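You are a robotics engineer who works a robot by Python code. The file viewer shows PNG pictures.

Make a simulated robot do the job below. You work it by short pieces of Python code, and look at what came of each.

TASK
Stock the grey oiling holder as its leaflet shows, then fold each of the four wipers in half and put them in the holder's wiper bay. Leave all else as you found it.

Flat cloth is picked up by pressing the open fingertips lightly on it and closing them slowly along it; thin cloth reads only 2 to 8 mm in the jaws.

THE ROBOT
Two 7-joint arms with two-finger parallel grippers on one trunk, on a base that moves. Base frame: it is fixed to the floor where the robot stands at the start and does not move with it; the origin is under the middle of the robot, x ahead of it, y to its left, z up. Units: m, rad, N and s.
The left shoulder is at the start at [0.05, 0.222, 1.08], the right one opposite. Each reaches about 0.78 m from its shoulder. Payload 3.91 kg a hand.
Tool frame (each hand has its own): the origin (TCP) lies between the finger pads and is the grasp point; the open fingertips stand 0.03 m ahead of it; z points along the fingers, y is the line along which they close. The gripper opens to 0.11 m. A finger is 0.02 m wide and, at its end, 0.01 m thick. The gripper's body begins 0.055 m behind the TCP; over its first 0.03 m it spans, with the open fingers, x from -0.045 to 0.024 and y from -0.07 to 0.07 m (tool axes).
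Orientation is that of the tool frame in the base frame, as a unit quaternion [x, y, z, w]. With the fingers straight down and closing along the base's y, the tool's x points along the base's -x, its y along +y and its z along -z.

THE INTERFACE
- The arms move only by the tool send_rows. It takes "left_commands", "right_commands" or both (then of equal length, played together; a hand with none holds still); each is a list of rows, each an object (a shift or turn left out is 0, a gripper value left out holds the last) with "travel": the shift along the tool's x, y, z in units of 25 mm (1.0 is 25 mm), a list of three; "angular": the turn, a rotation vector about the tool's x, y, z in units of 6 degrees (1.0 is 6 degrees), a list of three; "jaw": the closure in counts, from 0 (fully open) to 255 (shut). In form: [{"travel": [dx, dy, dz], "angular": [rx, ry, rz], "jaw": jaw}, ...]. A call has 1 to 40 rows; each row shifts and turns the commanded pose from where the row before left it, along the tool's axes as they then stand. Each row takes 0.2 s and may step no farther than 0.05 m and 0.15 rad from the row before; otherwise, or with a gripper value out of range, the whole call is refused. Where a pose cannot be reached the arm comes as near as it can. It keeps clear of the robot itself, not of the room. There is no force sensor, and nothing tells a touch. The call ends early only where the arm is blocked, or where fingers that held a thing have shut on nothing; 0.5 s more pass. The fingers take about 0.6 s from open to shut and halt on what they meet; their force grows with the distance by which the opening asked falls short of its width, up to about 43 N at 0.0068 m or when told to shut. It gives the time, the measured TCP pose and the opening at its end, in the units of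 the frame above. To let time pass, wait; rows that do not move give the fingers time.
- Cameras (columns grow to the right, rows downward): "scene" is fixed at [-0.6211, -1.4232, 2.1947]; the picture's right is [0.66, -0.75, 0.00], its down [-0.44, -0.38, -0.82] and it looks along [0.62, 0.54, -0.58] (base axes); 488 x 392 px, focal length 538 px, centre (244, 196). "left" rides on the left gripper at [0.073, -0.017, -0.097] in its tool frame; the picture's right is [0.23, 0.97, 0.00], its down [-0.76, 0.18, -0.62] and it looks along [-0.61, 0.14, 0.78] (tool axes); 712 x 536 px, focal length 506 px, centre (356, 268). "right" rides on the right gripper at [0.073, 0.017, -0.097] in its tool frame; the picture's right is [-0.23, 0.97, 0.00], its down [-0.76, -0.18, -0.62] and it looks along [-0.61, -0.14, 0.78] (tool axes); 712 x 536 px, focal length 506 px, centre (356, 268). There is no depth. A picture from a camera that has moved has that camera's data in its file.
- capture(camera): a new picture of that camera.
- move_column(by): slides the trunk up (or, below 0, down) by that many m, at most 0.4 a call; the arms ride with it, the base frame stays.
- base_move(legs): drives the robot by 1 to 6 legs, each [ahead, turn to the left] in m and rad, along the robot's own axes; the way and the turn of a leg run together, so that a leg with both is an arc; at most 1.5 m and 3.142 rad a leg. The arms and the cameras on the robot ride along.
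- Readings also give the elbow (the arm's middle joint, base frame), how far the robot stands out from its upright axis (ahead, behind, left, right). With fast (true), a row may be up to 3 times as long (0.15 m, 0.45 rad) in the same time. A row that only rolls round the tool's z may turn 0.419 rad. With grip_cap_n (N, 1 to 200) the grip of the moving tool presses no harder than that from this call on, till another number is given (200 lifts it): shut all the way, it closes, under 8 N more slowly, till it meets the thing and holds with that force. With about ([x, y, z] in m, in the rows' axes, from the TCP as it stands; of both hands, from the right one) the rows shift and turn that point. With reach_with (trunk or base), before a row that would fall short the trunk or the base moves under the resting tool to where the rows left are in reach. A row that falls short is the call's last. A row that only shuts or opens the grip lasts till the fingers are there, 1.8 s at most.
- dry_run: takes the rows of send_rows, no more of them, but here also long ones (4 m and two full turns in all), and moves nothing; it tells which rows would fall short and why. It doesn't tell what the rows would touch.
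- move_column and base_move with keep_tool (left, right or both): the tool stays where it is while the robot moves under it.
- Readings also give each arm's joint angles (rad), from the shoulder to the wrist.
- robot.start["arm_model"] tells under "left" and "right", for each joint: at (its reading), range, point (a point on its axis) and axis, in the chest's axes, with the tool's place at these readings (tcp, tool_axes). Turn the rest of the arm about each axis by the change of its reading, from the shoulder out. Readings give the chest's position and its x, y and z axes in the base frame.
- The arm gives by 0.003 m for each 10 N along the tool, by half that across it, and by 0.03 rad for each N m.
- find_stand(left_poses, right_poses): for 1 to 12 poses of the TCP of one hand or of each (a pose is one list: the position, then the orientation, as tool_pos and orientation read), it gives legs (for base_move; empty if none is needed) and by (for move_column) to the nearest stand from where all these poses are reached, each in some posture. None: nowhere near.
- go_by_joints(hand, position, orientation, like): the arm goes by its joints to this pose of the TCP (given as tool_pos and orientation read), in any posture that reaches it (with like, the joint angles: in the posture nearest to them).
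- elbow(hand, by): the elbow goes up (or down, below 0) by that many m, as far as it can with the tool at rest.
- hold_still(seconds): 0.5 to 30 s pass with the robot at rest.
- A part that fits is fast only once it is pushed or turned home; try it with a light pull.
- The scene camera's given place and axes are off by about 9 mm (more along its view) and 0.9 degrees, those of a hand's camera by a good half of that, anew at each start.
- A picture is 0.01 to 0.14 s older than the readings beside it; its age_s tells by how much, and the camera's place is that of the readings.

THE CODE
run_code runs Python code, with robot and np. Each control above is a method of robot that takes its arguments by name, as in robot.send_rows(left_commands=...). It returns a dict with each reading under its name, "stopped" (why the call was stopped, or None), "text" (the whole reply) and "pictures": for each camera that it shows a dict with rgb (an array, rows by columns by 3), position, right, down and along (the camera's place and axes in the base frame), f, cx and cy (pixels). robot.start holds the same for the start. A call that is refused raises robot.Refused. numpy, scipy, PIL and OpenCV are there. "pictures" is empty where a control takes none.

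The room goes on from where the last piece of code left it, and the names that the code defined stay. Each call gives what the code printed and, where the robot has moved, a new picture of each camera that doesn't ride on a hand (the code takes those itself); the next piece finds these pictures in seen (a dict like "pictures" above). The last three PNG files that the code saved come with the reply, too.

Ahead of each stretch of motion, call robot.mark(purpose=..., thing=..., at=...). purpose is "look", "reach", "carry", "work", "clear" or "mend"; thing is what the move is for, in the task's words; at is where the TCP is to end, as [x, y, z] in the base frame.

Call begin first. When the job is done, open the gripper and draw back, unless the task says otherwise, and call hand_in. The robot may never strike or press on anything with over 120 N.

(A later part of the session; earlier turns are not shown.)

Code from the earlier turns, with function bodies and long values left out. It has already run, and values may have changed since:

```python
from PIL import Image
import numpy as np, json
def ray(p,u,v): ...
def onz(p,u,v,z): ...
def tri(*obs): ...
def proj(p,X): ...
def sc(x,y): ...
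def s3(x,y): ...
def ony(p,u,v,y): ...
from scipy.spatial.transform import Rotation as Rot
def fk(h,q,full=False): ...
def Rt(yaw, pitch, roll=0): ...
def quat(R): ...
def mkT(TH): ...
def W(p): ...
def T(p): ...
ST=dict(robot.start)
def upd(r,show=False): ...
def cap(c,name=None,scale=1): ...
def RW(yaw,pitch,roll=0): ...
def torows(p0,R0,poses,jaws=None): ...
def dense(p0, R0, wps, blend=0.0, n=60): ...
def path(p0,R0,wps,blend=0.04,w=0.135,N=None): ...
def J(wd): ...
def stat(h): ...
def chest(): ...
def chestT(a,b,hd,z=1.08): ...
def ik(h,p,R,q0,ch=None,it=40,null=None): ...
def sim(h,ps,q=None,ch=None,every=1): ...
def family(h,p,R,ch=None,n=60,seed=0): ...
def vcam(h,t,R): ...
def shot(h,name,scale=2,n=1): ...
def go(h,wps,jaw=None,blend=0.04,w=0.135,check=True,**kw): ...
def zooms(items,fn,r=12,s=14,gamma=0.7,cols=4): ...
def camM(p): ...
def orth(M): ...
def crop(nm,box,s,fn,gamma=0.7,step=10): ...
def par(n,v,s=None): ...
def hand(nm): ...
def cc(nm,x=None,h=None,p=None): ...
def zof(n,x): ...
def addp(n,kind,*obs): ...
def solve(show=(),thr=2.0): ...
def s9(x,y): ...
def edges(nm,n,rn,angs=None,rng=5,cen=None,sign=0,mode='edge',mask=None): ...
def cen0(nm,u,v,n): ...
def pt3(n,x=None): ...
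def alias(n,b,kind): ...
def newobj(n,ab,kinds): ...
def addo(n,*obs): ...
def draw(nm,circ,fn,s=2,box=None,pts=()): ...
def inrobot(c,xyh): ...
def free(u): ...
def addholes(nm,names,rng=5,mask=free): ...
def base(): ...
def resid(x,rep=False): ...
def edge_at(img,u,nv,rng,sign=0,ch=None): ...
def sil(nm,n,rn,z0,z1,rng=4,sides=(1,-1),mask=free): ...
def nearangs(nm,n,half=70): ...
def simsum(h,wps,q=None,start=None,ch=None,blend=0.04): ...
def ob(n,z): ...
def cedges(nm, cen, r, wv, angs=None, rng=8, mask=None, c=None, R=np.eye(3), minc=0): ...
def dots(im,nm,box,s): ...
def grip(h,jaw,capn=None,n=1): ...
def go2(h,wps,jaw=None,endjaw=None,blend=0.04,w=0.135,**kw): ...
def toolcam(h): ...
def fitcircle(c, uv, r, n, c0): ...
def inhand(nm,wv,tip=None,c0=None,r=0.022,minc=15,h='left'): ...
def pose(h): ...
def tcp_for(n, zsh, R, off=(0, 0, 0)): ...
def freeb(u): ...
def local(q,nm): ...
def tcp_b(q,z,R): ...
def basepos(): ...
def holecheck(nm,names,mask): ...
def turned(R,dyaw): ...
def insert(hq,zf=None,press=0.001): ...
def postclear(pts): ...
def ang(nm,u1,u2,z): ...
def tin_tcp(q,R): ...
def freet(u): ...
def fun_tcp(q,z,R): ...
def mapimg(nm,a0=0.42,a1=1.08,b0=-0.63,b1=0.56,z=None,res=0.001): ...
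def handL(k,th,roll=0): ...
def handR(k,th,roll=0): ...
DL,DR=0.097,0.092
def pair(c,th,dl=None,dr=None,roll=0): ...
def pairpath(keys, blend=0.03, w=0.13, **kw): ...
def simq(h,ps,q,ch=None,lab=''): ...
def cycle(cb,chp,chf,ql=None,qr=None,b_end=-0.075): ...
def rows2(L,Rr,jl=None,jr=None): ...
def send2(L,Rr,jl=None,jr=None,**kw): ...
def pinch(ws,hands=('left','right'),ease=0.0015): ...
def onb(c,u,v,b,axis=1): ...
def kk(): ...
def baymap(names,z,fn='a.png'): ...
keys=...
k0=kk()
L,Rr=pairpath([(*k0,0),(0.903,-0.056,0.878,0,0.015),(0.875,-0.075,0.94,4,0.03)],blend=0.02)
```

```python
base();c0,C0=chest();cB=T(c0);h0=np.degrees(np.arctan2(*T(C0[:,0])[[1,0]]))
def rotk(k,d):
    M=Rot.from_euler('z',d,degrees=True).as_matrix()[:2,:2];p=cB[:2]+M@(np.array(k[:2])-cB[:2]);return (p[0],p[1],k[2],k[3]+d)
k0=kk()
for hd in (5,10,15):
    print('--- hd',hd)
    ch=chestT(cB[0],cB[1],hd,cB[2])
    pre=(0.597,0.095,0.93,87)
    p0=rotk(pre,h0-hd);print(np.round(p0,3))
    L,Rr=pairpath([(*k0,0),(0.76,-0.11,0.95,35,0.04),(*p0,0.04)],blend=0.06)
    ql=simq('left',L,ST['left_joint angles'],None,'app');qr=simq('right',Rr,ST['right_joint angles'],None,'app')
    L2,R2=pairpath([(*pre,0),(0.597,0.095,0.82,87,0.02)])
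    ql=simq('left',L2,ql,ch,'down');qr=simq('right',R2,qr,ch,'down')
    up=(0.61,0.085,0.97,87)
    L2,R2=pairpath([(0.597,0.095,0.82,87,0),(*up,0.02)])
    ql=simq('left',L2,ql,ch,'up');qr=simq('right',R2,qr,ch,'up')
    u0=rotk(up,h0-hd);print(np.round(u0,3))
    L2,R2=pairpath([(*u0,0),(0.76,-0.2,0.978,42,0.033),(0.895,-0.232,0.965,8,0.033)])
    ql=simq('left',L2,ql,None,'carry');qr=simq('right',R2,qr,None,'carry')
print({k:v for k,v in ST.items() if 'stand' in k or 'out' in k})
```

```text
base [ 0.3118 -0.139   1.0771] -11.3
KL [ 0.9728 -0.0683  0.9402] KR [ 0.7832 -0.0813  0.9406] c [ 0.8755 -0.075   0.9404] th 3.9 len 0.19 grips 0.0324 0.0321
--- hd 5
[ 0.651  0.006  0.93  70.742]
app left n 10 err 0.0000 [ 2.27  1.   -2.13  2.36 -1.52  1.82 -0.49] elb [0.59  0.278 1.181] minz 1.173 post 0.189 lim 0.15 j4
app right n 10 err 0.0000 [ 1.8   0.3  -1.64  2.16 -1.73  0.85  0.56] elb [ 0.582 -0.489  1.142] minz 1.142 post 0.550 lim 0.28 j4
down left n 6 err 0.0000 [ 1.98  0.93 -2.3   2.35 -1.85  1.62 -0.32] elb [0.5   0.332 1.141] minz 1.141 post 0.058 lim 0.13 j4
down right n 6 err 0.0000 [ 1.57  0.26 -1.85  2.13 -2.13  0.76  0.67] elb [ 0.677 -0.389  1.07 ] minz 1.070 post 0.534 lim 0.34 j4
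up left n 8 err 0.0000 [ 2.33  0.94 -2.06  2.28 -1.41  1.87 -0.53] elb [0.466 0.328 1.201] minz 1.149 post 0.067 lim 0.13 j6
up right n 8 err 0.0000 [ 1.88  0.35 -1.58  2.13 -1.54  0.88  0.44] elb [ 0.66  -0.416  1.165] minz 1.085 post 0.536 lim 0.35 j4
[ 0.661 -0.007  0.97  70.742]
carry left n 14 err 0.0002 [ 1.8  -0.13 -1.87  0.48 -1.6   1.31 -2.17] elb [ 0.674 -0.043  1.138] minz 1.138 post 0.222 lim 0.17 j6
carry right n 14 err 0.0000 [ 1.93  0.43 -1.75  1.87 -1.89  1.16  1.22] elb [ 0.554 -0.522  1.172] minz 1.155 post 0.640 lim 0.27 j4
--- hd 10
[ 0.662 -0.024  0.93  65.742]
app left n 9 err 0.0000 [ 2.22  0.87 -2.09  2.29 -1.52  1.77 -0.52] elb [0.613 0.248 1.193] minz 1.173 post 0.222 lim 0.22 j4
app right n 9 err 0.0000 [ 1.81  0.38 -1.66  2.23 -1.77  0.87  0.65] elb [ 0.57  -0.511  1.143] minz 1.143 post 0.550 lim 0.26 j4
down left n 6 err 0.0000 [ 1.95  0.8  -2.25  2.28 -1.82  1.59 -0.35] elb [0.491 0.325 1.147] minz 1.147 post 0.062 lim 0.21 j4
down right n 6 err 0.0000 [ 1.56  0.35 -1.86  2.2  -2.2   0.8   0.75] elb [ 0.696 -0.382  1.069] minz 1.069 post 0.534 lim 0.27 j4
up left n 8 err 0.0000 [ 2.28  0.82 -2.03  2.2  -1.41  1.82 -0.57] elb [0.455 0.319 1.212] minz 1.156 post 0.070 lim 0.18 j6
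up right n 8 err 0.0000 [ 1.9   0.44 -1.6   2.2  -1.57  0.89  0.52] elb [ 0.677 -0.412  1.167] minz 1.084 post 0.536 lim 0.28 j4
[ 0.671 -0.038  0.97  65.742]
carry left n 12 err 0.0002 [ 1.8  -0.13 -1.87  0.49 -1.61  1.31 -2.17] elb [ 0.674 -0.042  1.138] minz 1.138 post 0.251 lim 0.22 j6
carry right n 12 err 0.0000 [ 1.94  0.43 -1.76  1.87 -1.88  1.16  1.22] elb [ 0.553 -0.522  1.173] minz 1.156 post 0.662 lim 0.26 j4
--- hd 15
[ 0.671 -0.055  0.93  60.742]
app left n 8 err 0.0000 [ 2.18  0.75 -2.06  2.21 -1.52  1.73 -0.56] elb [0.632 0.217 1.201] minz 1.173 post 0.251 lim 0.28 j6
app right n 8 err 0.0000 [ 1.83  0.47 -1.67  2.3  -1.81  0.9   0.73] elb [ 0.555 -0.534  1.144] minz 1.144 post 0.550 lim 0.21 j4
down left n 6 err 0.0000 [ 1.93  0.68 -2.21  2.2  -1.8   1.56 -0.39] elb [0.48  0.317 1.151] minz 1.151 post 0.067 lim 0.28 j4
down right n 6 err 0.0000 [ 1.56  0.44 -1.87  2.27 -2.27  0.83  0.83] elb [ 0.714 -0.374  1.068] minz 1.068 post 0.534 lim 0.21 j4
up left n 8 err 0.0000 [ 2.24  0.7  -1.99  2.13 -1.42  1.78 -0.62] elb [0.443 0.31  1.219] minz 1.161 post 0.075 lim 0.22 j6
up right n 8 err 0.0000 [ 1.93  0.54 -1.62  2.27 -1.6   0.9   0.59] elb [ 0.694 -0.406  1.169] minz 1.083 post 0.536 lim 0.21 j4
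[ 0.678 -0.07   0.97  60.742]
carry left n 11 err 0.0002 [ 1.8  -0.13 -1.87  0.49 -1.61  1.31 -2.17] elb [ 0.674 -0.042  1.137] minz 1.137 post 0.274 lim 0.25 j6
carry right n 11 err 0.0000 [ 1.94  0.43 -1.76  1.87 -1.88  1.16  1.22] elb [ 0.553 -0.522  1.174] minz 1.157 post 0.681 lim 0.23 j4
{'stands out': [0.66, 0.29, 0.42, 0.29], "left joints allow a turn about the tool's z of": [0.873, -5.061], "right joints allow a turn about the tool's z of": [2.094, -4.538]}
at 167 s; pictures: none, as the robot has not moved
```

```python
def arc(c,h,s,t):
    t=np.radians(t);ch=s*np.sinc(t/2/np.pi);m=np.radians(h)+t/2
    return np.array([c[0]+ch*np.cos(m),c[1]+ch*np.sin(m)]),h+np.degrees(t)
def mapk(k,ca,ha,cb,hb):
    d=hb-ha;M=Rot.from_euler('z',d,degrees=True).as_matrix()[:2,:2];p=np.array(cb[:2])+M@(np.array(k[:2])-np.array(ca[:2]));return (p[0],p[1],k[2],k[3]+d)
for s,t in((-0.06,26),(-0.08,22),(-0.10,16),(-0.10,24),(-0.13,14)):
    cP,hP=arc(cB,h0,s,t);print('---',s,t,cP.round(3),round(hP,1))
    ch=chestT(*cP,hP,cB[2])
    pre=(0.597,0.095,0.93,87)
    p0=mapk(pre,cP,hP,cB,h0);print(np.round(p0,3))
    L,Rr=pairpath([(*k0,0),(0.78,-0.10,0.96,35,0.04),(*p0,0.04)],blend=0.06)
    ql=simq('left',L,ST['left_joint angles'],None,'app');qr=simq('right',Rr,ST['right_joint angles'],None,'app')
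    L2,R2=pairpath([(*pre,0),(0.597,0.28,0.88,87,0.02)])
    L2=path(*handL([0.602,0.192,0.93],87),[(*handL([0.598,0.285,0.86],90),0.03),(*handL([0.598,0.285,0.82],90),0.03),(*handL([0.598,0.01,0.82],90),0.03)])
    simq('left',L2,ql,ch,'slide')
    L2,R2=pairpath([(*pre,0),(0.597,0.095,0.82,87,0.02),(0.60,0.09,0.97,87,0.02)])
    ql=simq('left',L2,ql,ch,'pick');qr=simq('right',R2,qr,ch,'pick')
```

```text
--- -0.06 26 [ 0.252 -0.141] 14.7
[ 0.725 -0.078  0.93  61.   ]
app left n 8 err 0.0000 [ 2.12  0.64 -2.06  1.98 -1.55  1.7  -0.68] elb [0.65  0.187 1.199] minz 1.173 post 0.274 lim 0.31 j6
app right n 8 err 0.0000 [ 1.78  0.53 -1.66  2.14 -1.67  0.87  0.43] elb [ 0.547 -0.549  1.13 ] minz 1.130 post 0.550 lim 0.36 j4
slide left n 14 err 0.0000 [ 1.77  0.07 -1.97  1.77 -1.54  1.67 -0.18] elb [0.528 0.164 1.129] minz 1.129 post 0.048 lim 0.33 j3
pick left n 12 err 0.0000 [ 2.18  0.63 -2.01  1.93 -1.47  1.76 -0.73] elb [0.407 0.295 1.215] minz 1.155 post 0.087 lim 0.25 j6
pick right n 12 err 0.0000 [ 1.86  0.56 -1.61  2.11 -1.52  0.92  0.37] elb [ 0.637 -0.414  1.151] minz 1.076 post 0.534 lim 0.37 j4
--- -0.08 22 [ 0.232 -0.139] 10.7
[ 0.737 -0.059  0.93  65.   ]
app left n 9 err 0.0000 [ 2.12  0.69 -2.08  1.96 -1.55  1.71 -0.68] elb [0.644 0.202 1.195] minz 1.172 post 0.264 lim 0.30 j6
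app right n 9 err 0.0000 [ 1.75  0.47 -1.65  2.02 -1.59  0.86  0.27] elb [ 0.56  -0.534  1.125] minz 1.125 post 0.549 lim 0.40 j4
slide left n 14 err 0.0000 [ 1.77  0.13 -1.99  1.75 -1.53  1.67 -0.19] elb [0.524 0.163 1.129] minz 1.129 post 0.047 lim 0.31 j3
pick left n 12 err 0.0000 [ 2.19  0.68 -2.03  1.91 -1.48  1.78 -0.73] elb [0.408 0.296 1.211] minz 1.153 post 0.086 lim 0.23 j6
pick right n 12 err 0.0000 [ 1.82  0.49 -1.59  2.   -1.46  0.92  0.22] elb [ 0.605 -0.418  1.145] minz 1.074 post 0.534 lim 0.49 j4
--- -0.1 16 [ 0.212 -0.133] 4.7
[ 0.745 -0.026  0.93  71.   ]
app left n 10 err 0.0000 [ 2.15  0.79 -2.12  1.97 -1.57  1.74 -0.66] elb [0.63  0.228 1.189] minz 1.172 post 0.243 lim 0.27 j6
app right n 10 err 0.0000 [ 1.71  0.36 -1.62  1.87 -1.49  0.87  0.09] elb [ 0.578 -0.506  1.117] minz 1.117 post 0.548 lim 0.41 j2
slide left n 14 err 0.0000 [ 1.78  0.22 -2.02  1.76 -1.52  1.66 -0.18] elb [0.528 0.164 1.131] minz 1.131 post 0.041 lim 0.28 j3
pick left n 12 err 0.0000 [ 2.22  0.77 -2.07  1.93 -1.49  1.81 -0.71] elb [0.413 0.302 1.205] minz 1.150 post 0.081 lim 0.20 j6
pick right n 12 err 0.0000 [ 1.78  0.37 -1.56  1.84 -1.39  0.94  0.05] elb [ 0.565 -0.417  1.136] minz 1.068 post 0.534 lim 0.64 j4
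--- -0.1 24 [ 0.213 -0.14 ] 12.7
[ 0.759 -0.08   0.93  63.   ]
app left n 8 err 0.0000 [ 2.09  0.61 -2.06  1.84 -1.56  1.69 -0.74] elb [0.656 0.177 1.195] minz 1.173 post 0.281 lim 0.32 j6
app right n 8 err 0.0001 [ 1.75  0.51 -1.65  1.98 -1.56  0.86  0.21] elb [ 0.553 -0.544  1.122] minz 1.122 post 0.551 lim 0.41 j4
slide left n 14 err 0.0000 [ 1.76  0.07 -1.99  1.64 -1.54  1.66 -0.28] elb [0.498 0.156 1.127] minz 1.127 post 0.061 lim 0.34 j3
pick left n 12 err 0.0000 [ 2.15  0.59 -2.02  1.79 -1.49  1.75 -0.79] elb [0.394 0.283 1.211] minz 1.151 post 0.099 lim 0.26 j6
pick right n 12 err 0.0000 [ 1.82  0.53 -1.59  1.96 -1.44  0.93  0.17] elb [ 0.593 -0.418  1.141] minz 1.074 post 0.534 lim 0.52 j4
--- -0.13 14 [ 0.182 -0.129] 2.7
[ 0.768 -0.022  0.93  73.   ]
app left n 10 err 0.0000 [ 2.13  0.77 -2.12  1.88 -1.57  1.73 -0.7 ] elb [0.635 0.223 1.187] minz 1.172 post 0.248 lim 0.27 j6
app right n 10 err 0.0000 [ 1.68  0.32 -1.59  1.73 -1.42  0.9  -0.08] elb [ 0.585 -0.495  1.109] minz 1.109 post 0.549 lim 0.41 j2
slide left n 14 err 0.0000 [ 1.78  0.23 -2.03  1.66 -1.52  1.66 -0.25] elb [0.509 0.158 1.129] minz 1.129 post 0.048 lim 0.29 j3
pick left n 12 err 0.0000 [ 2.19  0.75 -2.08  1.83 -1.51  1.8  -0.75] elb [0.404 0.295 1.203] minz 1.148 post 0.088 lim 0.21 j6
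pick right n 12 err 0.0000 [ 1.74  0.33 -1.54  1.7  -1.33  0.97 -0.1 ] elb [ 0.53  -0.411  1.127] minz 1.061 post 0.534 lim 0.71 j2
at 167 s; pictures: none, as the robot has not moved
```

```python
cF=cB.copy();hF=h0
cP,hP=arc(cF,hF,-0.06,26)
p0=mapk((0.597,0.095,0.935,87),cP,hP,cF,hF)
k0=kk()
L,Rr=pairpath([(*k0,0),(0.79,-0.09,0.945,33,0.04),(*p0,0.04)],blend=0.06)
robot.mark(purpose='reach',thing='yellow wiper',at=[float(x) for x in handL([0.602,0.192,0.82],87)[0]])
r=send2(L,Rr,J(0.05),J(0.05))
if r is not None and not r.get('stopped'):
    upd(robot.base_move(legs=[[-0.06,float(np.radians(26))]]));base();kk();stat('left')
    shot('left','L54',1.3,2);shot('right','R17',1.3,2)
    ims=[mapimg(n,a0=0.42,a1=0.80,b0=-0.10,b1=0.55,z=0.8204,res=0.0007) for n in('L54','R17')]
    out=Image.new('RGB',(ims[0].width,ims[0].height*2));out.paste(ims[0],(0,0));out.paste(ims[1],(0,ims[0].height));out.save('a.png')
```

```text
KL [ 0.9728 -0.0683  0.9402] KR [ 0.7832 -0.0813  0.9406] c [ 0.8755 -0.075   0.9404] th 3.9 len 0.19 grips 0.0324 0.0321
left 8 off [-0.3 -0.   1.2] 0.18 K [0.7717 0.0067 0.9362] grip 0.0505 elb [0.646 0.187 1.204] [2.145, 0.639, -2.07, 1.974, -1.527, 1.695, -0.686]
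right 8 off [-0.4  0.1 -0.6] 0.25 K [ 0.68   -0.1586  0.9344] grip 0.05 elb [ 0.546 -0.549  1.135] [1.799, 0.532, -1.665, 2.131, -1.651, 0.867, 0.424]
base [ 0.2506 -0.1412  1.0763] 15.0
KL [0.598  0.1936 0.9363] KR [0.59   0.0043 0.9347] c [0.5939 0.0965 0.9355] th 87.6 len 0.1894 grips 0.0505 0.05
left T [0.5978 0.1869 0.9671] z-axis [ 0.0208  0.5003 -0.8656] x-axis [-0.0426 -0.8645 -0.5008] grip 0.0505 elbow [0.4055 0.3    1.204 ] q [2.145, 0.639, -2.068, 1.97, -1.527, 1.695, -0.693] chest [ 0.2506 -0.1412  1.0763]
at 171 s; pictures: scene, L54.png, R17.png, a.png
```

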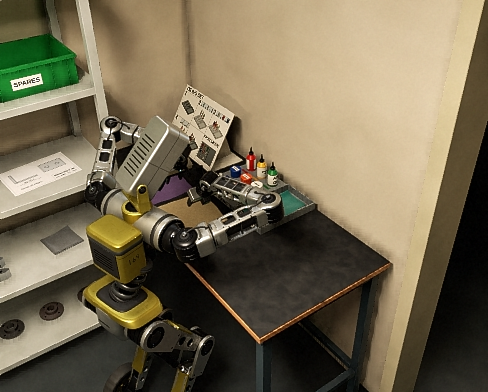

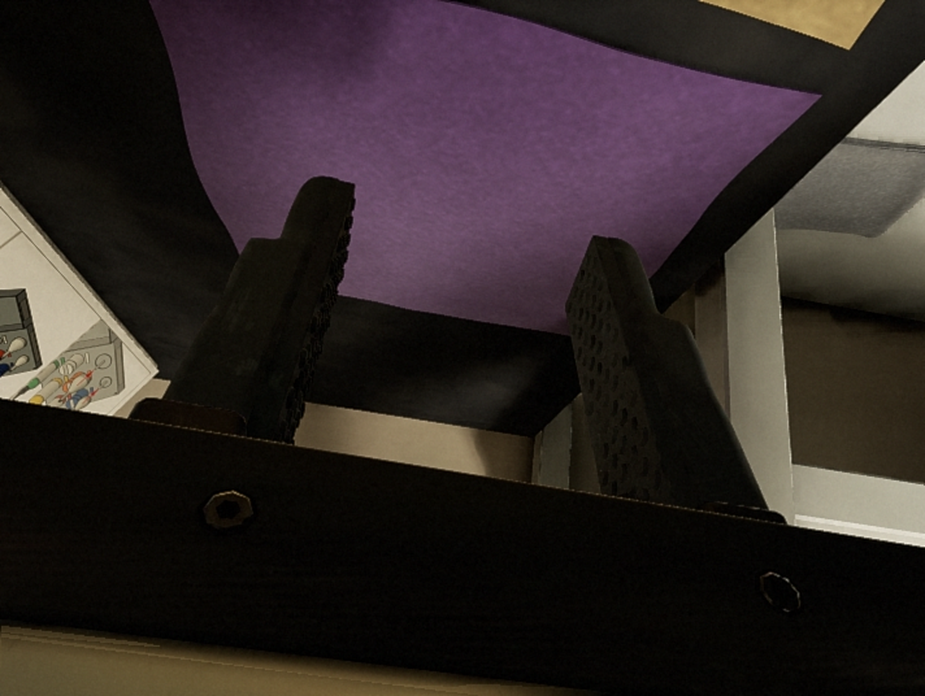

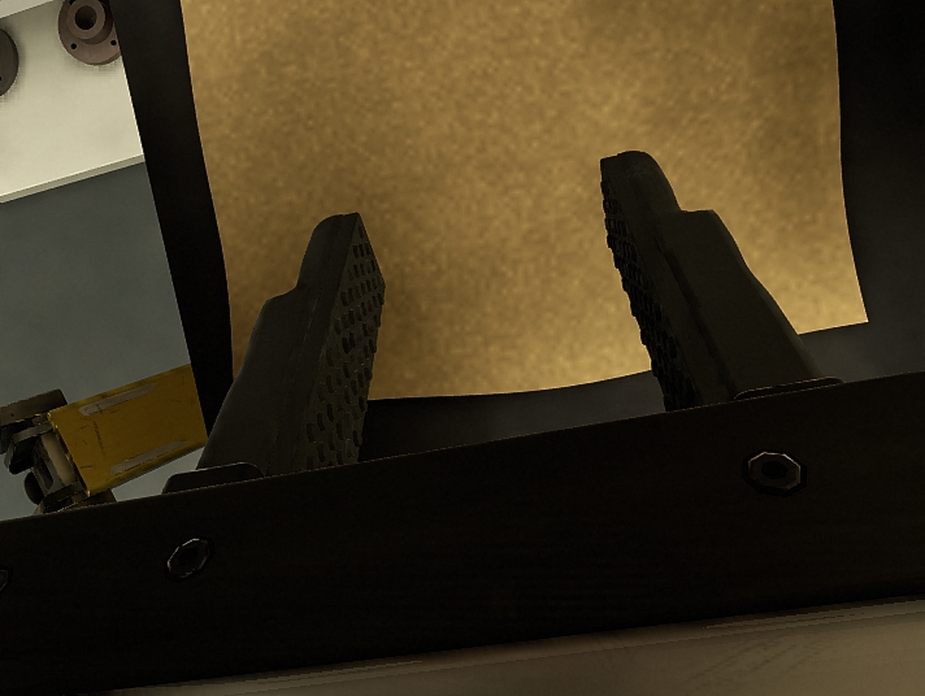

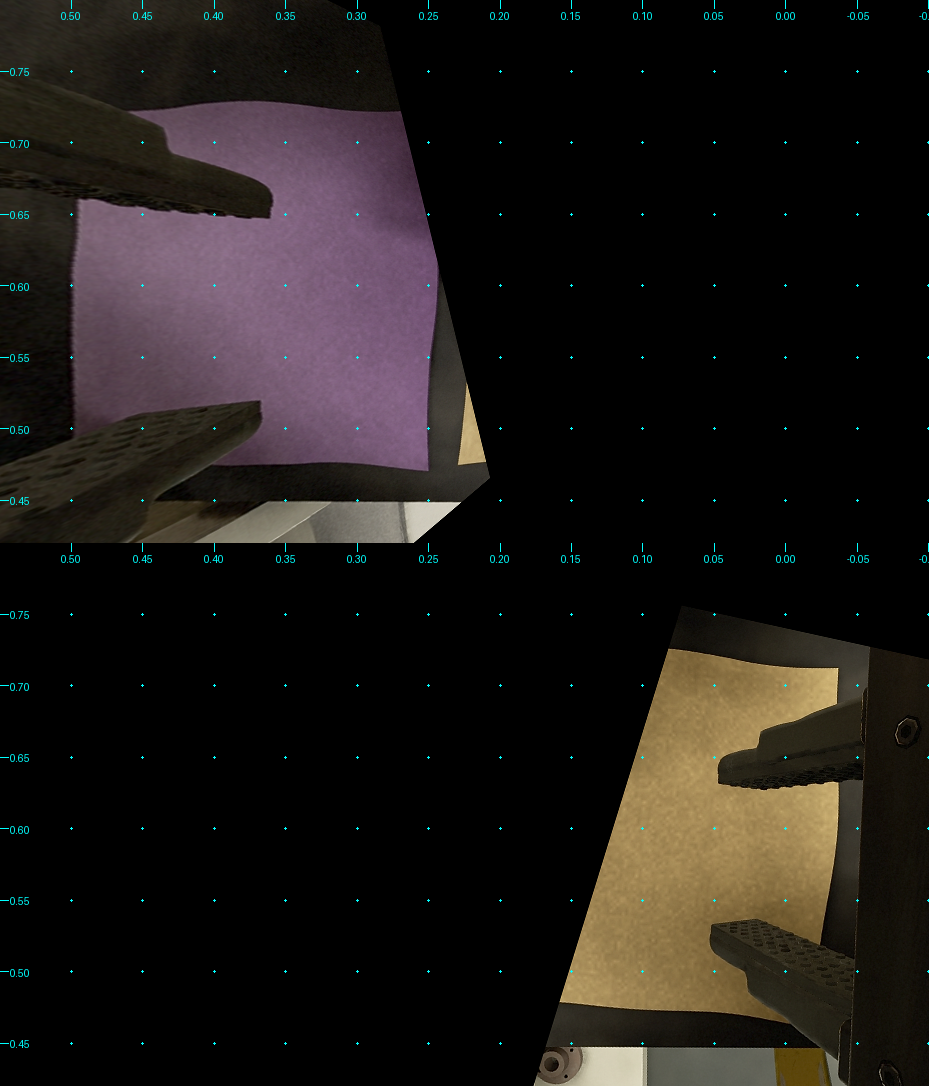

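```python
def pick(c,th,name):
    k0=kk()
    L2,R2=pairpath([(*k0,0),(*c,0.87,th,0.03),(*c,0.835,th,0.022),(*c,0.8178,th,0.007)],blend=0.005)
    simq('left',L2,ST['left_joint angles'],None,'d');simq('right',R2,ST['right_joint angles'],None,'d')
    r=send2(L2,R2,J(0.05),J(0.05))
    if r is None or r.get('stopped'): return
    k1=kk()
    if not(0.8195<k1[2]<0.825): print('contact height odd');return
    robot.mark(purpose='work',thing=name,at=[float(x) for x in pose('left')[0]])
    pinch([0.044,0.037,0.030,0.023,0.016,0.0],ease=0.001)
    print(ST.get('stopped'))
    if ST['left_grip_width']>0.006 or ST['right_grip_width']>0.006:
        upd(robot.send_rows(left_commands=[{'jaw':255}],right_commands=[{'jaw':255}]))
    kk()
pick((0.5955,0.092),86.7,'yellow wiper')
shot('left','L55',1.3);shot('right','R18',1.3)
```

```text
KL [0.598  0.1936 0.9363] KR [0.59   0.0043 0.9347] c [0.5939 0.0965 0.9355] th 87.6 len 0.1894 grips 0.0505 0.05
d left n 7 err 0.0001 [ 1.9   0.57 -2.19  1.96 -1.75  1.51 -0.53] elb [0.444 0.292 1.15 ] minz 1.150 post 0.090 lim 0.36 j6
d right n 7 err 0.0001 [ 1.56  0.52 -1.85  2.12 -2.07  0.73  0.55] elb [ 0.649 -0.4    1.067] minz 1.067 post 0.534 lim 0.36 j4
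left 7 off [0.2 0.2 4.1] 0.44 K [0.6013 0.1892 0.8219] grip 0.0505 elb [0.443 0.294 1.149] [1.89, 0.572, -2.175, 1.953, -1.759, 1.529, -0.536]
right 7 off [-0.5  0.5  3.4] 0.25 K [0.5897 0.0008 0.8213] grip 0.05 elb [ 0.648 -0.401  1.067] [1.546, 0.524, -1.834, 2.114, -2.063, 0.738, 0.536]
KL [0.6013 0.1892 0.8219] KR [0.5897 0.0008 0.8213] c [0.5954 0.0925 0.8216] th 86.5 len 0.1888 grips 0.0505 0.05
left K [0.6013 0.1887 0.8219] grip 0.0022
right K [0.5901 0.0007 0.8213] grip 0.0019
None
KL [0.6013 0.1887 0.8219] KR [0.5901 0.0007 0.8213] c [0.5956 0.0922 0.8216] th 86.6 len 0.1883 grips 0.0022 0.0019
at 175 s; pictures: scene, L55.png, R18.png
```

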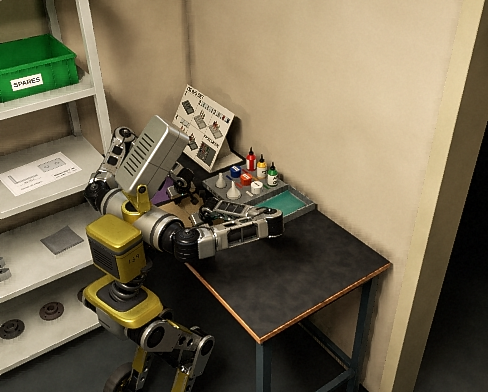

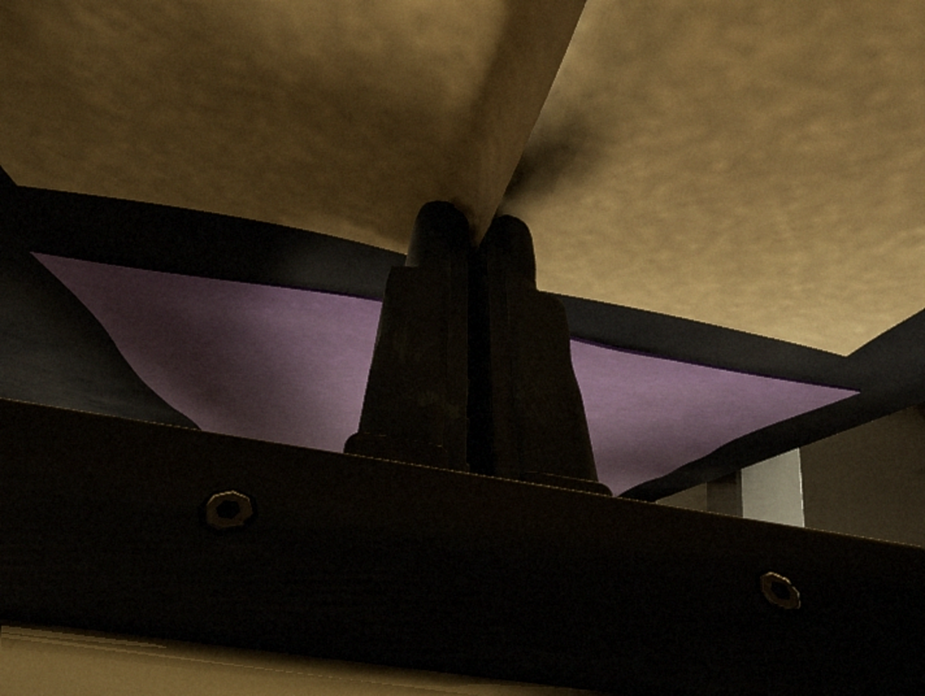

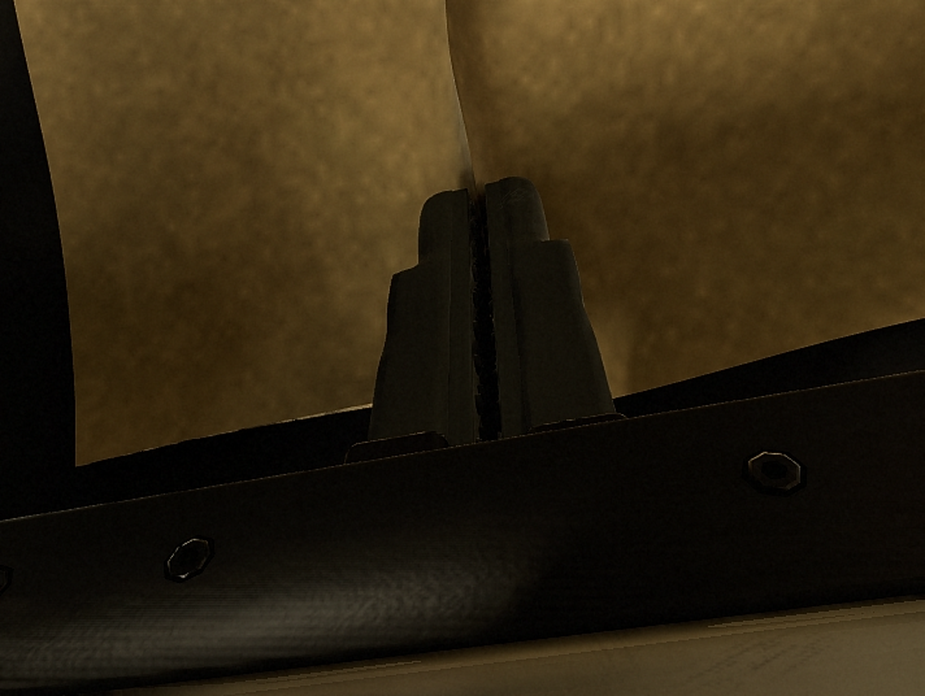

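```python
def here():
    c,C=chest();return T(c),np.degrees(np.arctan2(*T(C[:,0])[[1,0]]))
cP,hP=here();k0=kk()
u=mapk((0.71,-0.145,0.978,55),cF,hF,cP,hP);print(np.round(u,3))
keys=[(*k0,0),(k0[0],k0[1],0.86,k0[3],0.016),(k0[0]+0.005,k0[1]-0.003,0.955,k0[3],0.026),(*u,0.028)]
L,Rr=pairpath(keys,blend=0.03,w=0.12)
ql=simq('left',L,ST['left_joint angles'],None,'c');qr=simq('right',Rr,ST['right_joint angles'],None,'c')
robot.mark(purpose='carry',thing='yellow wiper',at=[float(x) for x in handL([1.007,-0.057,0.849],0)[0]])
r=send2(L,Rr);kk()
if r is not None and not r.get('stopped') and min(ST['left_grip_width'],ST['right_grip_width'])>0.0012:
    upd(robot.base_move(legs=[[0.058,float(np.radians(hF-hP))]]));base();kk()
shot('left','L56',1.3);shot('right','R19',1.3);shot('scene','S13',2)
```

```text
KL [0.6013 0.1887 0.8219] KR [0.5901 0.0007 0.8213] c [0.5956 0.0922 0.8216] th 86.6 len 0.1883 grips 0.0022 0.0019
[ 0.609  0.03   0.978 81.33 ]
c left n 9 err 0.0000 [ 2.16  0.44 -1.94  1.85 -1.43  1.75 -0.72] elb [0.439 0.253 1.226] minz 1.157 post 0.091 lim 0.26 j6
c right n 9 err 0.0000 [ 1.9   0.77 -1.6   2.28 -1.52  0.95  0.43] elb [ 0.614 -0.474  1.151] minz 1.077 post 0.536 lim 0.23 j4
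left 9 off [ 0.6  0.3 -3.4] 0.35 K [0.6245 0.1258 0.9746] grip 0.0022 elb [0.439 0.253 1.226] [2.166, 0.435, -1.957, 1.845, -1.417, 1.737, -0.723]
right 9 off [ 0.4  0.6 -2.5] 0.4 K [ 0.5957 -0.0608  0.9755] grip 0.0019 elb [ 0.614 -0.474  1.15 ] [1.902, 0.771, -1.604, 2.276, -1.511, 0.949, 0.422]
KL [0.6245 0.1258 0.9746] KR [ 0.5957 -0.0608  0.9755] c [0.6097 0.03   0.975 ] th 81.2 len 0.1888 grips 0.0022 0.0019
base [ 0.3057 -0.14    1.0766] -11.6
KL [ 0.7601 -0.07    0.9748] KR [ 0.6501 -0.2236  0.9753] c [ 0.7036 -0.1489  0.9751] th 54.4 len 0.1889 grips 0.0022 0.0019
at 181 s; pictures: scene, L56.png, R19.png, S13.png
```

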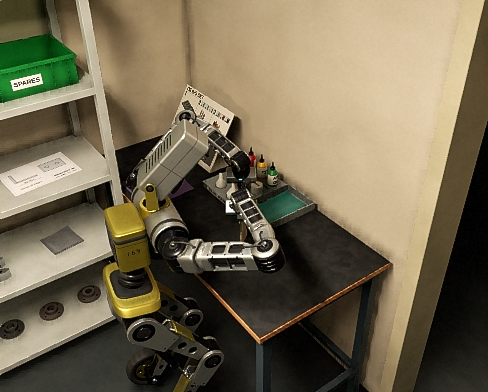

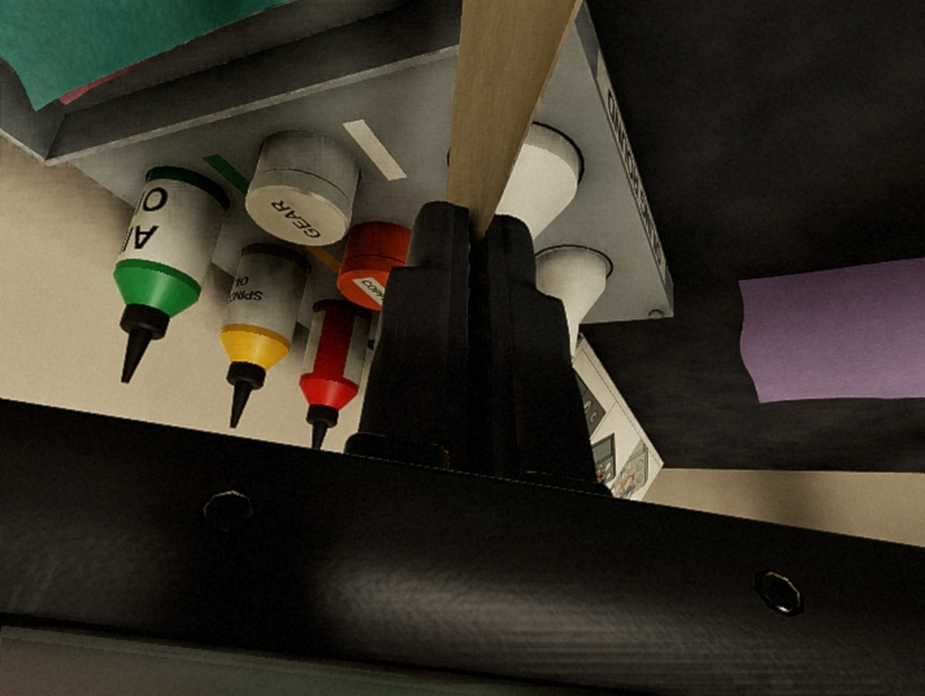

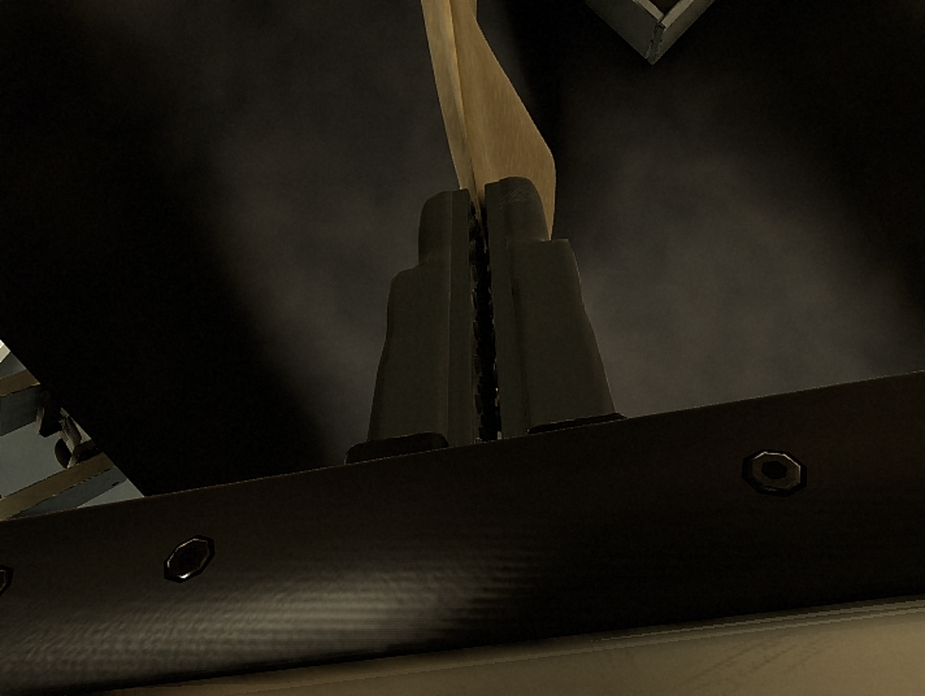

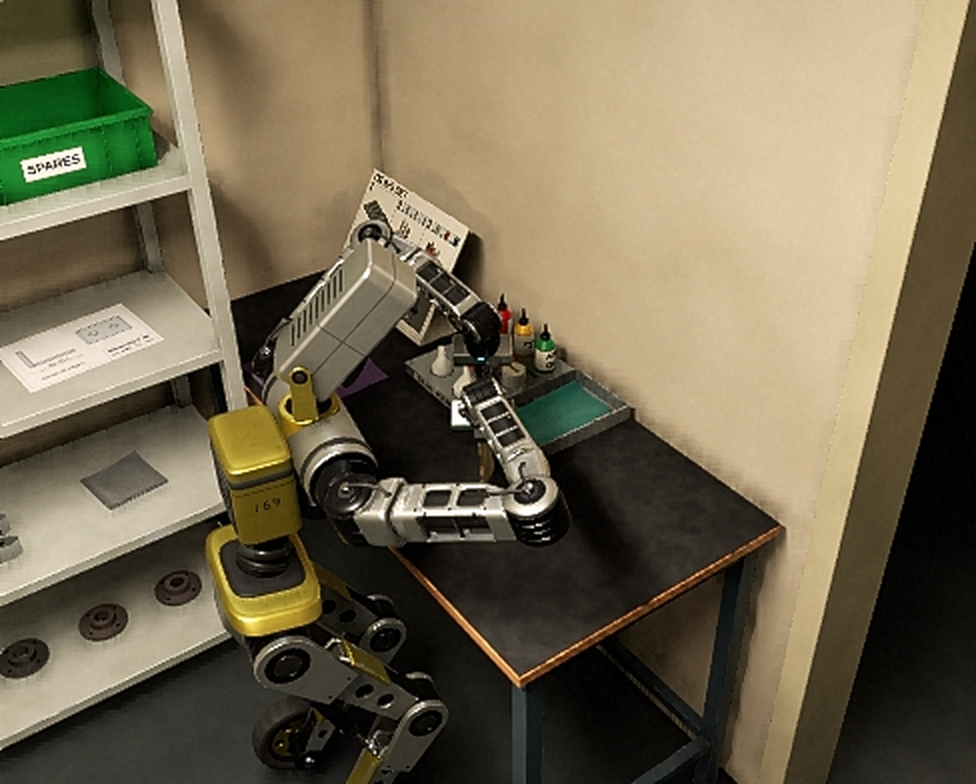

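```python
k0=kk()
keys=[(*k0,0),(0.79,-0.225,0.978,34,0.033),(0.888,-0.232,0.965,9,0.03),(0.897,-0.22,0.932,6,0.022),(0.908,-0.165,0.906,2,0.022),(0.91,-0.105,0.889,0,0.02),(0.91,-0.073,0.873,0,0.016)]
L,Rr=pairpath(keys,blend=0.025,w=0.12,dl=DL-0.0005,dr=DR-0.0005)
ql=simq('left',L,ST['left_joint angles'],None,'c');qr=simq('right',Rr,ST['right_joint angles'],None,'c')
r=send2(L,Rr);kk()
shot('left','L57',1.3);shot('right','R20',1.3);baymap(['R20','L57'],0.838);shot('scene','S14',1);crop('S14',(220,150,340,250),8,'b.png')
```

```text
KL [ 0.7601 -0.07    0.9748] KR [ 0.6501 -0.2236  0.9753] c [ 0.7036 -0.1489  0.9751] th 54.4 len 0.1889 grips 0.0022 0.0019
c left n 19 err 0.0001 [ 1.75  0.42 -1.96  1.07 -1.7   1.03 -2.2 ] elb [0.691 0.115 1.118] minz 1.118 post 0.311 lim 0.30 j6
c right n 19 err 0.0000 [ 1.72 -0.22 -1.81  1.35 -2.04  1.24  1.53] elb [ 0.604 -0.341  1.115] minz 1.115 post 0.527 lim 0.18 j2
left 19 off [ 0.5  0.2 -0.4] 0.15 K [ 1.0069 -0.0728  0.8726] grip 0.0022 elb [0.692 0.116 1.118] [1.744, 0.424, -1.96, 1.066, -1.698, 1.031, -2.199]
right 19 off [ 0.2  0.1 -0.3] 0.33 K [ 0.8186 -0.073   0.8727] grip 0.0019 elb [ 0.604 -0.341  1.113] [1.712, -0.227, -1.805, 1.342, -2.051, 1.248, 1.515]
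KL [ 1.0069 -0.0728  0.8726] KR [ 0.8186 -0.073   0.8727] c [ 0.9103 -0.0729  0.8726] th 0.1 len 0.1883 grips 0.0022 0.0019
at 185 s; pictures: scene, a.png, S14.png, b.png
```

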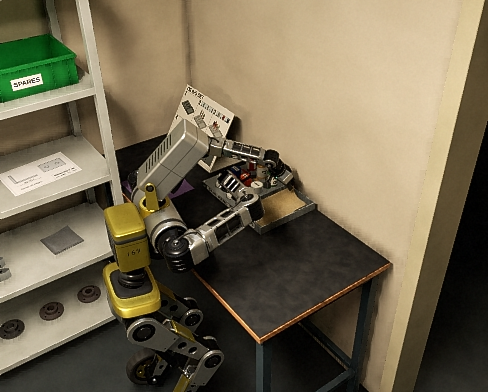

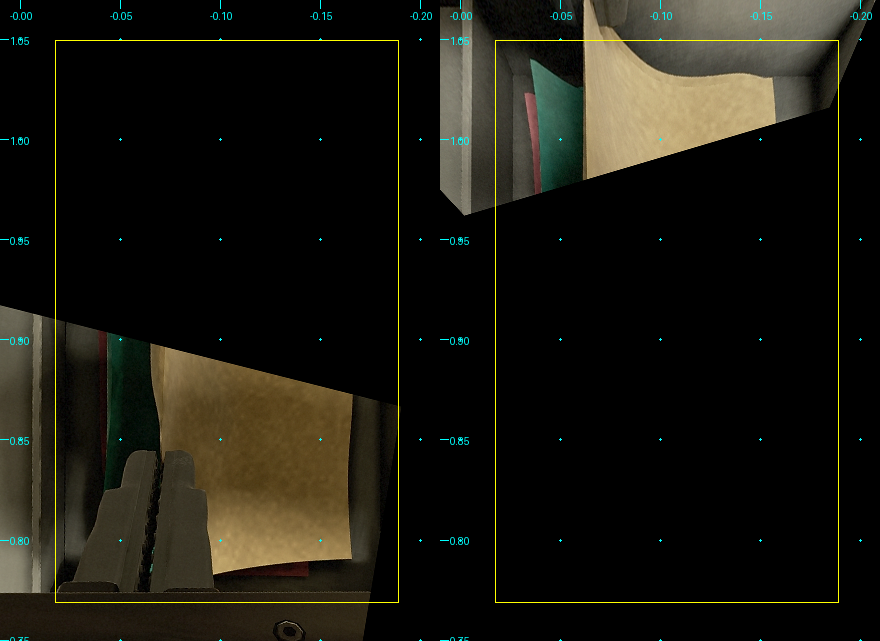

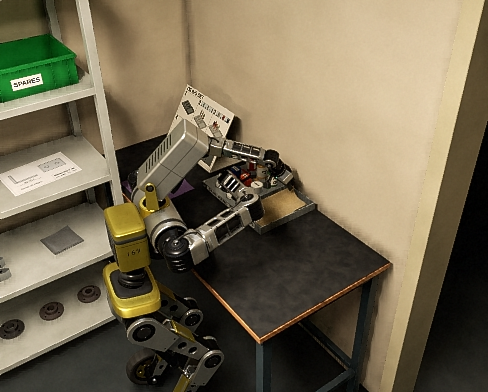

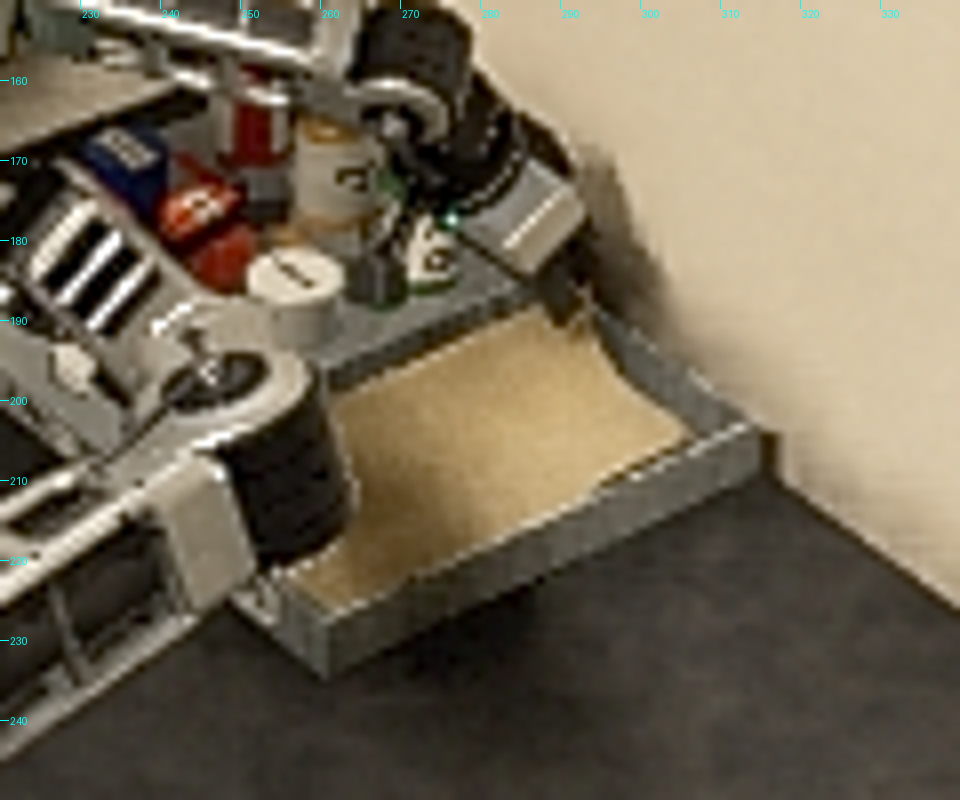

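```python
def laydown(z,name):
    k0=kk()
    L,Rr=pairpath([(*k0,0),(0.91,-0.062,z+0.013,0,0.012),(0.91,-0.057,z,0,0.01)],blend=0.01,dl=DL-0.0005,dr=DR-0.0005)
    r=send2(L,Rr)
    if r is None or r.get('stopped'): return
    robot.mark(purpose='clear',thing=name,at=[float(x) for x in handL([0.97,-0.068,0.94],4)[0]])
    upd(robot.send_rows(left_commands=[{'jaw':int(J(0.032))}],right_commands=[{'jaw':int(J(0.032))}]))
    k0=kk()
    L,Rr=pairpath([(*k0,0),(0.903,-0.056,z+0.035,0,0.015),(0.875,-0.075,0.94,4,0.03)],blend=0.02)
    send2(L,Rr);kk()
laydown(0.8485,'yellow wiper')
shot('left','L58',1.3);shot('right','R21',1.3);baymap(['R21','L58'],0.839);shot('scene','S15',1);crop('S15',(220,150,340,250),8,'b.png')
cB,h0=here();k0=kk()
for s,t in((-0.10,30),(-0.13,26),(-0.13,34),(-0.16,28),(-0.16,36)):
    cP,hP=arc(cB,h0,s,t);print('---',s,t,cP.round(3),round(hP,1))
    ch=chestT(*cP,hP,cB[2])
    pre=(0.597,0.10,0.94,90)
    p0=mapk(pre,cP,hP,cB,h0);print(np.round(p0,3))
    L,Rr=pairpath([(*k0,0),(*p0,0.04)],blend=0.06)
    ql=simq('left',L,ST['left_joint angles'],None,'app');qr=simq('right',Rr,ST['right_joint angles'],None,'app')
    L2,R2=pairpath([(*pre,0),(0.598,0.173,0.85,90,0.03),(0.598,0.173,0.82,90,0.03),(0.598,-0.107,0.82,90,0.03)])
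    simq('left',L2,ql,ch,'slide')
    L2,R2=pairpath([(*pre,0),(0.597,0.095,0.82,90,0.02),(0.60,0.09,0.97,90,0.02)])
    ql=simq('left',L2,ql,ch,'pick');qr=simq('right',R2,qr,ch,'pick')
```

```text
KL [ 1.0069 -0.0728  0.8726] KR [ 0.8186 -0.073   0.8727] c [ 0.9103 -0.0729  0.8726] th 0.1 len 0.1883 grips 0.0022 0.0019
left 3 off [-0.3 -0.3  0.3] 0.22 K [ 1.0062 -0.0572  0.8488] grip 0.0022 elb [0.691 0.127 1.107] [1.71, 0.463, -1.976, 1.093, -1.73, 0.986, -2.185]
right 3 off [-0.1 -0.4 -0.9] 0.35 K [ 0.8184 -0.0574  0.8477] grip 0.0019 elb [ 0.604 -0.323  1.096] [1.658, -0.286, -1.84, 1.278, -2.091, 1.222, 1.546]
KL [ 1.0062 -0.057   0.8488] KR [ 0.8184 -0.0574  0.8484] c [ 0.9098 -0.0572  0.8486] th 0.1 len 0.1878 grips 0.0321 0.0321
left 5 off [-0.5  0.6 -0.2] 0.25 K [ 0.9713 -0.0676  0.9398] grip 0.0321 elb [0.677 0.141 1.157] [1.902, 0.506, -1.937, 1.279, -1.698, 1.194, -2.056]
right 5 off [0.5 0.1 0.3] 0.12 K [ 0.7837 -0.0814  0.9404] grip 0.0321 elb [ 0.597 -0.37   1.156] [1.855, -0.12, -1.693, 1.553, -1.955, 1.326, 1.497]
KL [ 0.9713 -0.0676  0.9398] KR [ 0.7837 -0.0814  0.9404] c [ 0.8751 -0.0747  0.9401] th 4.2 len 0.1881 grips 0.0321 0.0321
KL [ 0.9713 -0.0676  0.9398] KR [ 0.7837 -0.0814  0.9404] c [ 0.8751 -0.0747  0.9401] th 4.2 len 0.1881 grips 0.0321 0.0321
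--- -0.1 30 [ 0.207 -0.146] 18.3
[ 0.766 -0.122  0.94  60.   ]
app left n 8 err 0.0000 [ 2.04  0.49 -1.99  1.7  -1.56  1.72 -0.8 ] elb [0.666 0.14  1.191] minz 1.163 post 0.299 lim 0.29 j6
app right n 8 err 0.0001 [ 1.76  0.61 -1.64  1.99 -1.5   0.89  0.15] elb [ 0.525 -0.569  1.124] minz 1.124 post 0.553 lim 0.40 j2
slide left n 14 err 0.0000 [ 1.72 -0.09 -1.94  1.48 -1.57  1.7  -0.37] elb [0.476 0.131 1.113] minz 1.113 post 0.081 lim 0.31 j6
pick left n 13 err 0.0001 [ 2.08  0.46 -1.95  1.66 -1.51  1.77 -0.82] elb [0.379 0.268 1.204] minz 1.144 post 0.111 lim 0.24 j6
pick right n 13 err 0.0001 [ 1.82  0.64 -1.6   1.98 -1.41  0.94  0.11] elb [ 0.606 -0.418  1.137] minz 1.076 post 0.534 lim 0.50 j4
--- -0.13 26 [ 0.177 -0.143] 14.3
[ 0.79  -0.106  0.94  64.   ]
app left n 9 err 0.0000 [ 2.03  0.52 -2.01  1.63 -1.57  1.72 -0.82] elb [0.665 0.147 1.187] minz 1.162 post 0.297 lim 0.28 j6
app right n 9 err 0.0001 [ 1.72  0.52 -1.6   1.82 -1.42  0.92 -0.03] elb [ 0.543 -0.55   1.114] minz 1.114 post 0.551 lim 0.38 j2
slide left n 14 err 0.0000 [ 1.71 -0.05 -1.95  1.4  -1.57  1.69 -0.42] elb [0.464 0.125 1.111] minz 1.111 post 0.085 lim 0.31 j6
pick left n 13 err 0.0001 [ 2.07  0.48 -1.97  1.59 -1.52  1.77 -0.85] elb [0.375 0.263 1.2  ] minz 1.141 post 0.115 lim 0.23 j6
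pick right n 13 err 0.0001 [ 1.76  0.55 -1.56  1.81 -1.35  0.97 -0.06] elb [ 0.566 -0.416  1.127] minz 1.067 post 0.534 lim 0.67 j4
--- -0.13 34 [ 0.178 -0.152] 22.3
[ 0.794 -0.165  0.94  56.   ]
app left n 7 err 0.0000 [ 1.98  0.33 -1.97  1.47 -1.57  1.69 -0.92] elb [0.677 0.092 1.184] minz 1.163 post 0.303 lim 0.32 j6
app right n 7 err 0.0001 [ 1.76  0.69 -1.65  1.94 -1.47  0.89  0.08] elb [ 0.508 -0.586  1.121] minz 1.121 post 0.562 lim 0.43 j2
slide left n 14 err 0.0000 [ 1.7  -0.2  -1.95  1.26 -1.59  1.68 -0.53] elb [0.435 0.109 1.106] minz 1.106 post 0.111 lim 0.20 j2
pick left n 13 err 0.0001 [ 2.03  0.3  -1.94  1.43 -1.53  1.74 -0.95] elb [0.357 0.238 1.197] minz 1.136 post 0.140 lim 0.27 j6
pick right n 13 err 0.0001 [ 1.82  0.72 -1.62  1.93 -1.38  0.95  0.04] elb [ 0.591 -0.418  1.133] minz 1.076 post 0.534 lim 0.55 j4
--- -0.16 28 [ 0.148 -0.146] 16.3
[ 0.818 -0.133  0.94  62.   ]
app left n 8 err 0.0000 [ 1.98  0.4  -2.    1.43 -1.57  1.7  -0.93] elb [0.676 0.111 1.181] minz 1.162 post 0.303 lim 0.31 j6
app right n 8 err 0.0001 [ 1.7   0.55 -1.6   1.73 -1.38  0.93 -0.12] elb [ 0.539 -0.556  1.11 ] minz 1.110 post 0.558 lim 0.40 j2
slide left n 14 err 0.0000 [ 1.69 -0.14 -1.96  1.19 -1.58  1.68 -0.56] elb [0.429 0.105 1.103] minz 1.103 post 0.109 lim 0.26 j2
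pick left n 13 err 0.0001 [ 2.02  0.36 -1.97  1.39 -1.54  1.75 -0.95] elb [0.357 0.239 1.193] minz 1.133 post 0.139 lim 0.26 j6
pick right n 13 err 0.0001 [ 1.75  0.57 -1.56  1.73 -1.32  0.99 -0.15] elb [ 0.545 -0.412  1.123] minz 1.064 post 0.534 lim 0.75 j4
--- -0.16 36 [ 0.15  -0.157] 24.3
[ 0.819 -0.195  0.94  54.   ]
app left n 7 err 0.0000 [ 1.94  0.21 -1.96  1.25 -1.58  1.67 -1.04] elb [0.681 0.053 1.175] minz 1.162 post 0.305 lim 0.34 j6
app right n 7 err 0.0001 [ 1.75  0.72 -1.65  1.86 -1.42  0.91 -0.01] elb [ 0.502 -0.592  1.117] minz 1.117 post 0.566 lim 0.43 j2
slide left n 14 err 0.0000 [ 1.67 -0.3  -1.96  1.03 -1.6   1.67 -0.69] elb [0.401 0.083 1.096] minz 1.096 post 0.139 lim 0.10 j2
pick left n 13 err 0.0001 [ 1.98  0.17 -1.94  1.21 -1.55  1.72 -1.07] elb [0.34  0.209 1.187] minz 1.125 post 0.167 lim 0.29 j6
pick right n 13 err 0.0001 [ 1.8   0.75 -1.61  1.85 -1.35  0.97 -0.04] elb [ 0.57  -0.416  1.128] minz 1.073 post 0.534 lim 0.63 j4
at 188 s; pictures: scene, a.png, S15.png, b.png
```

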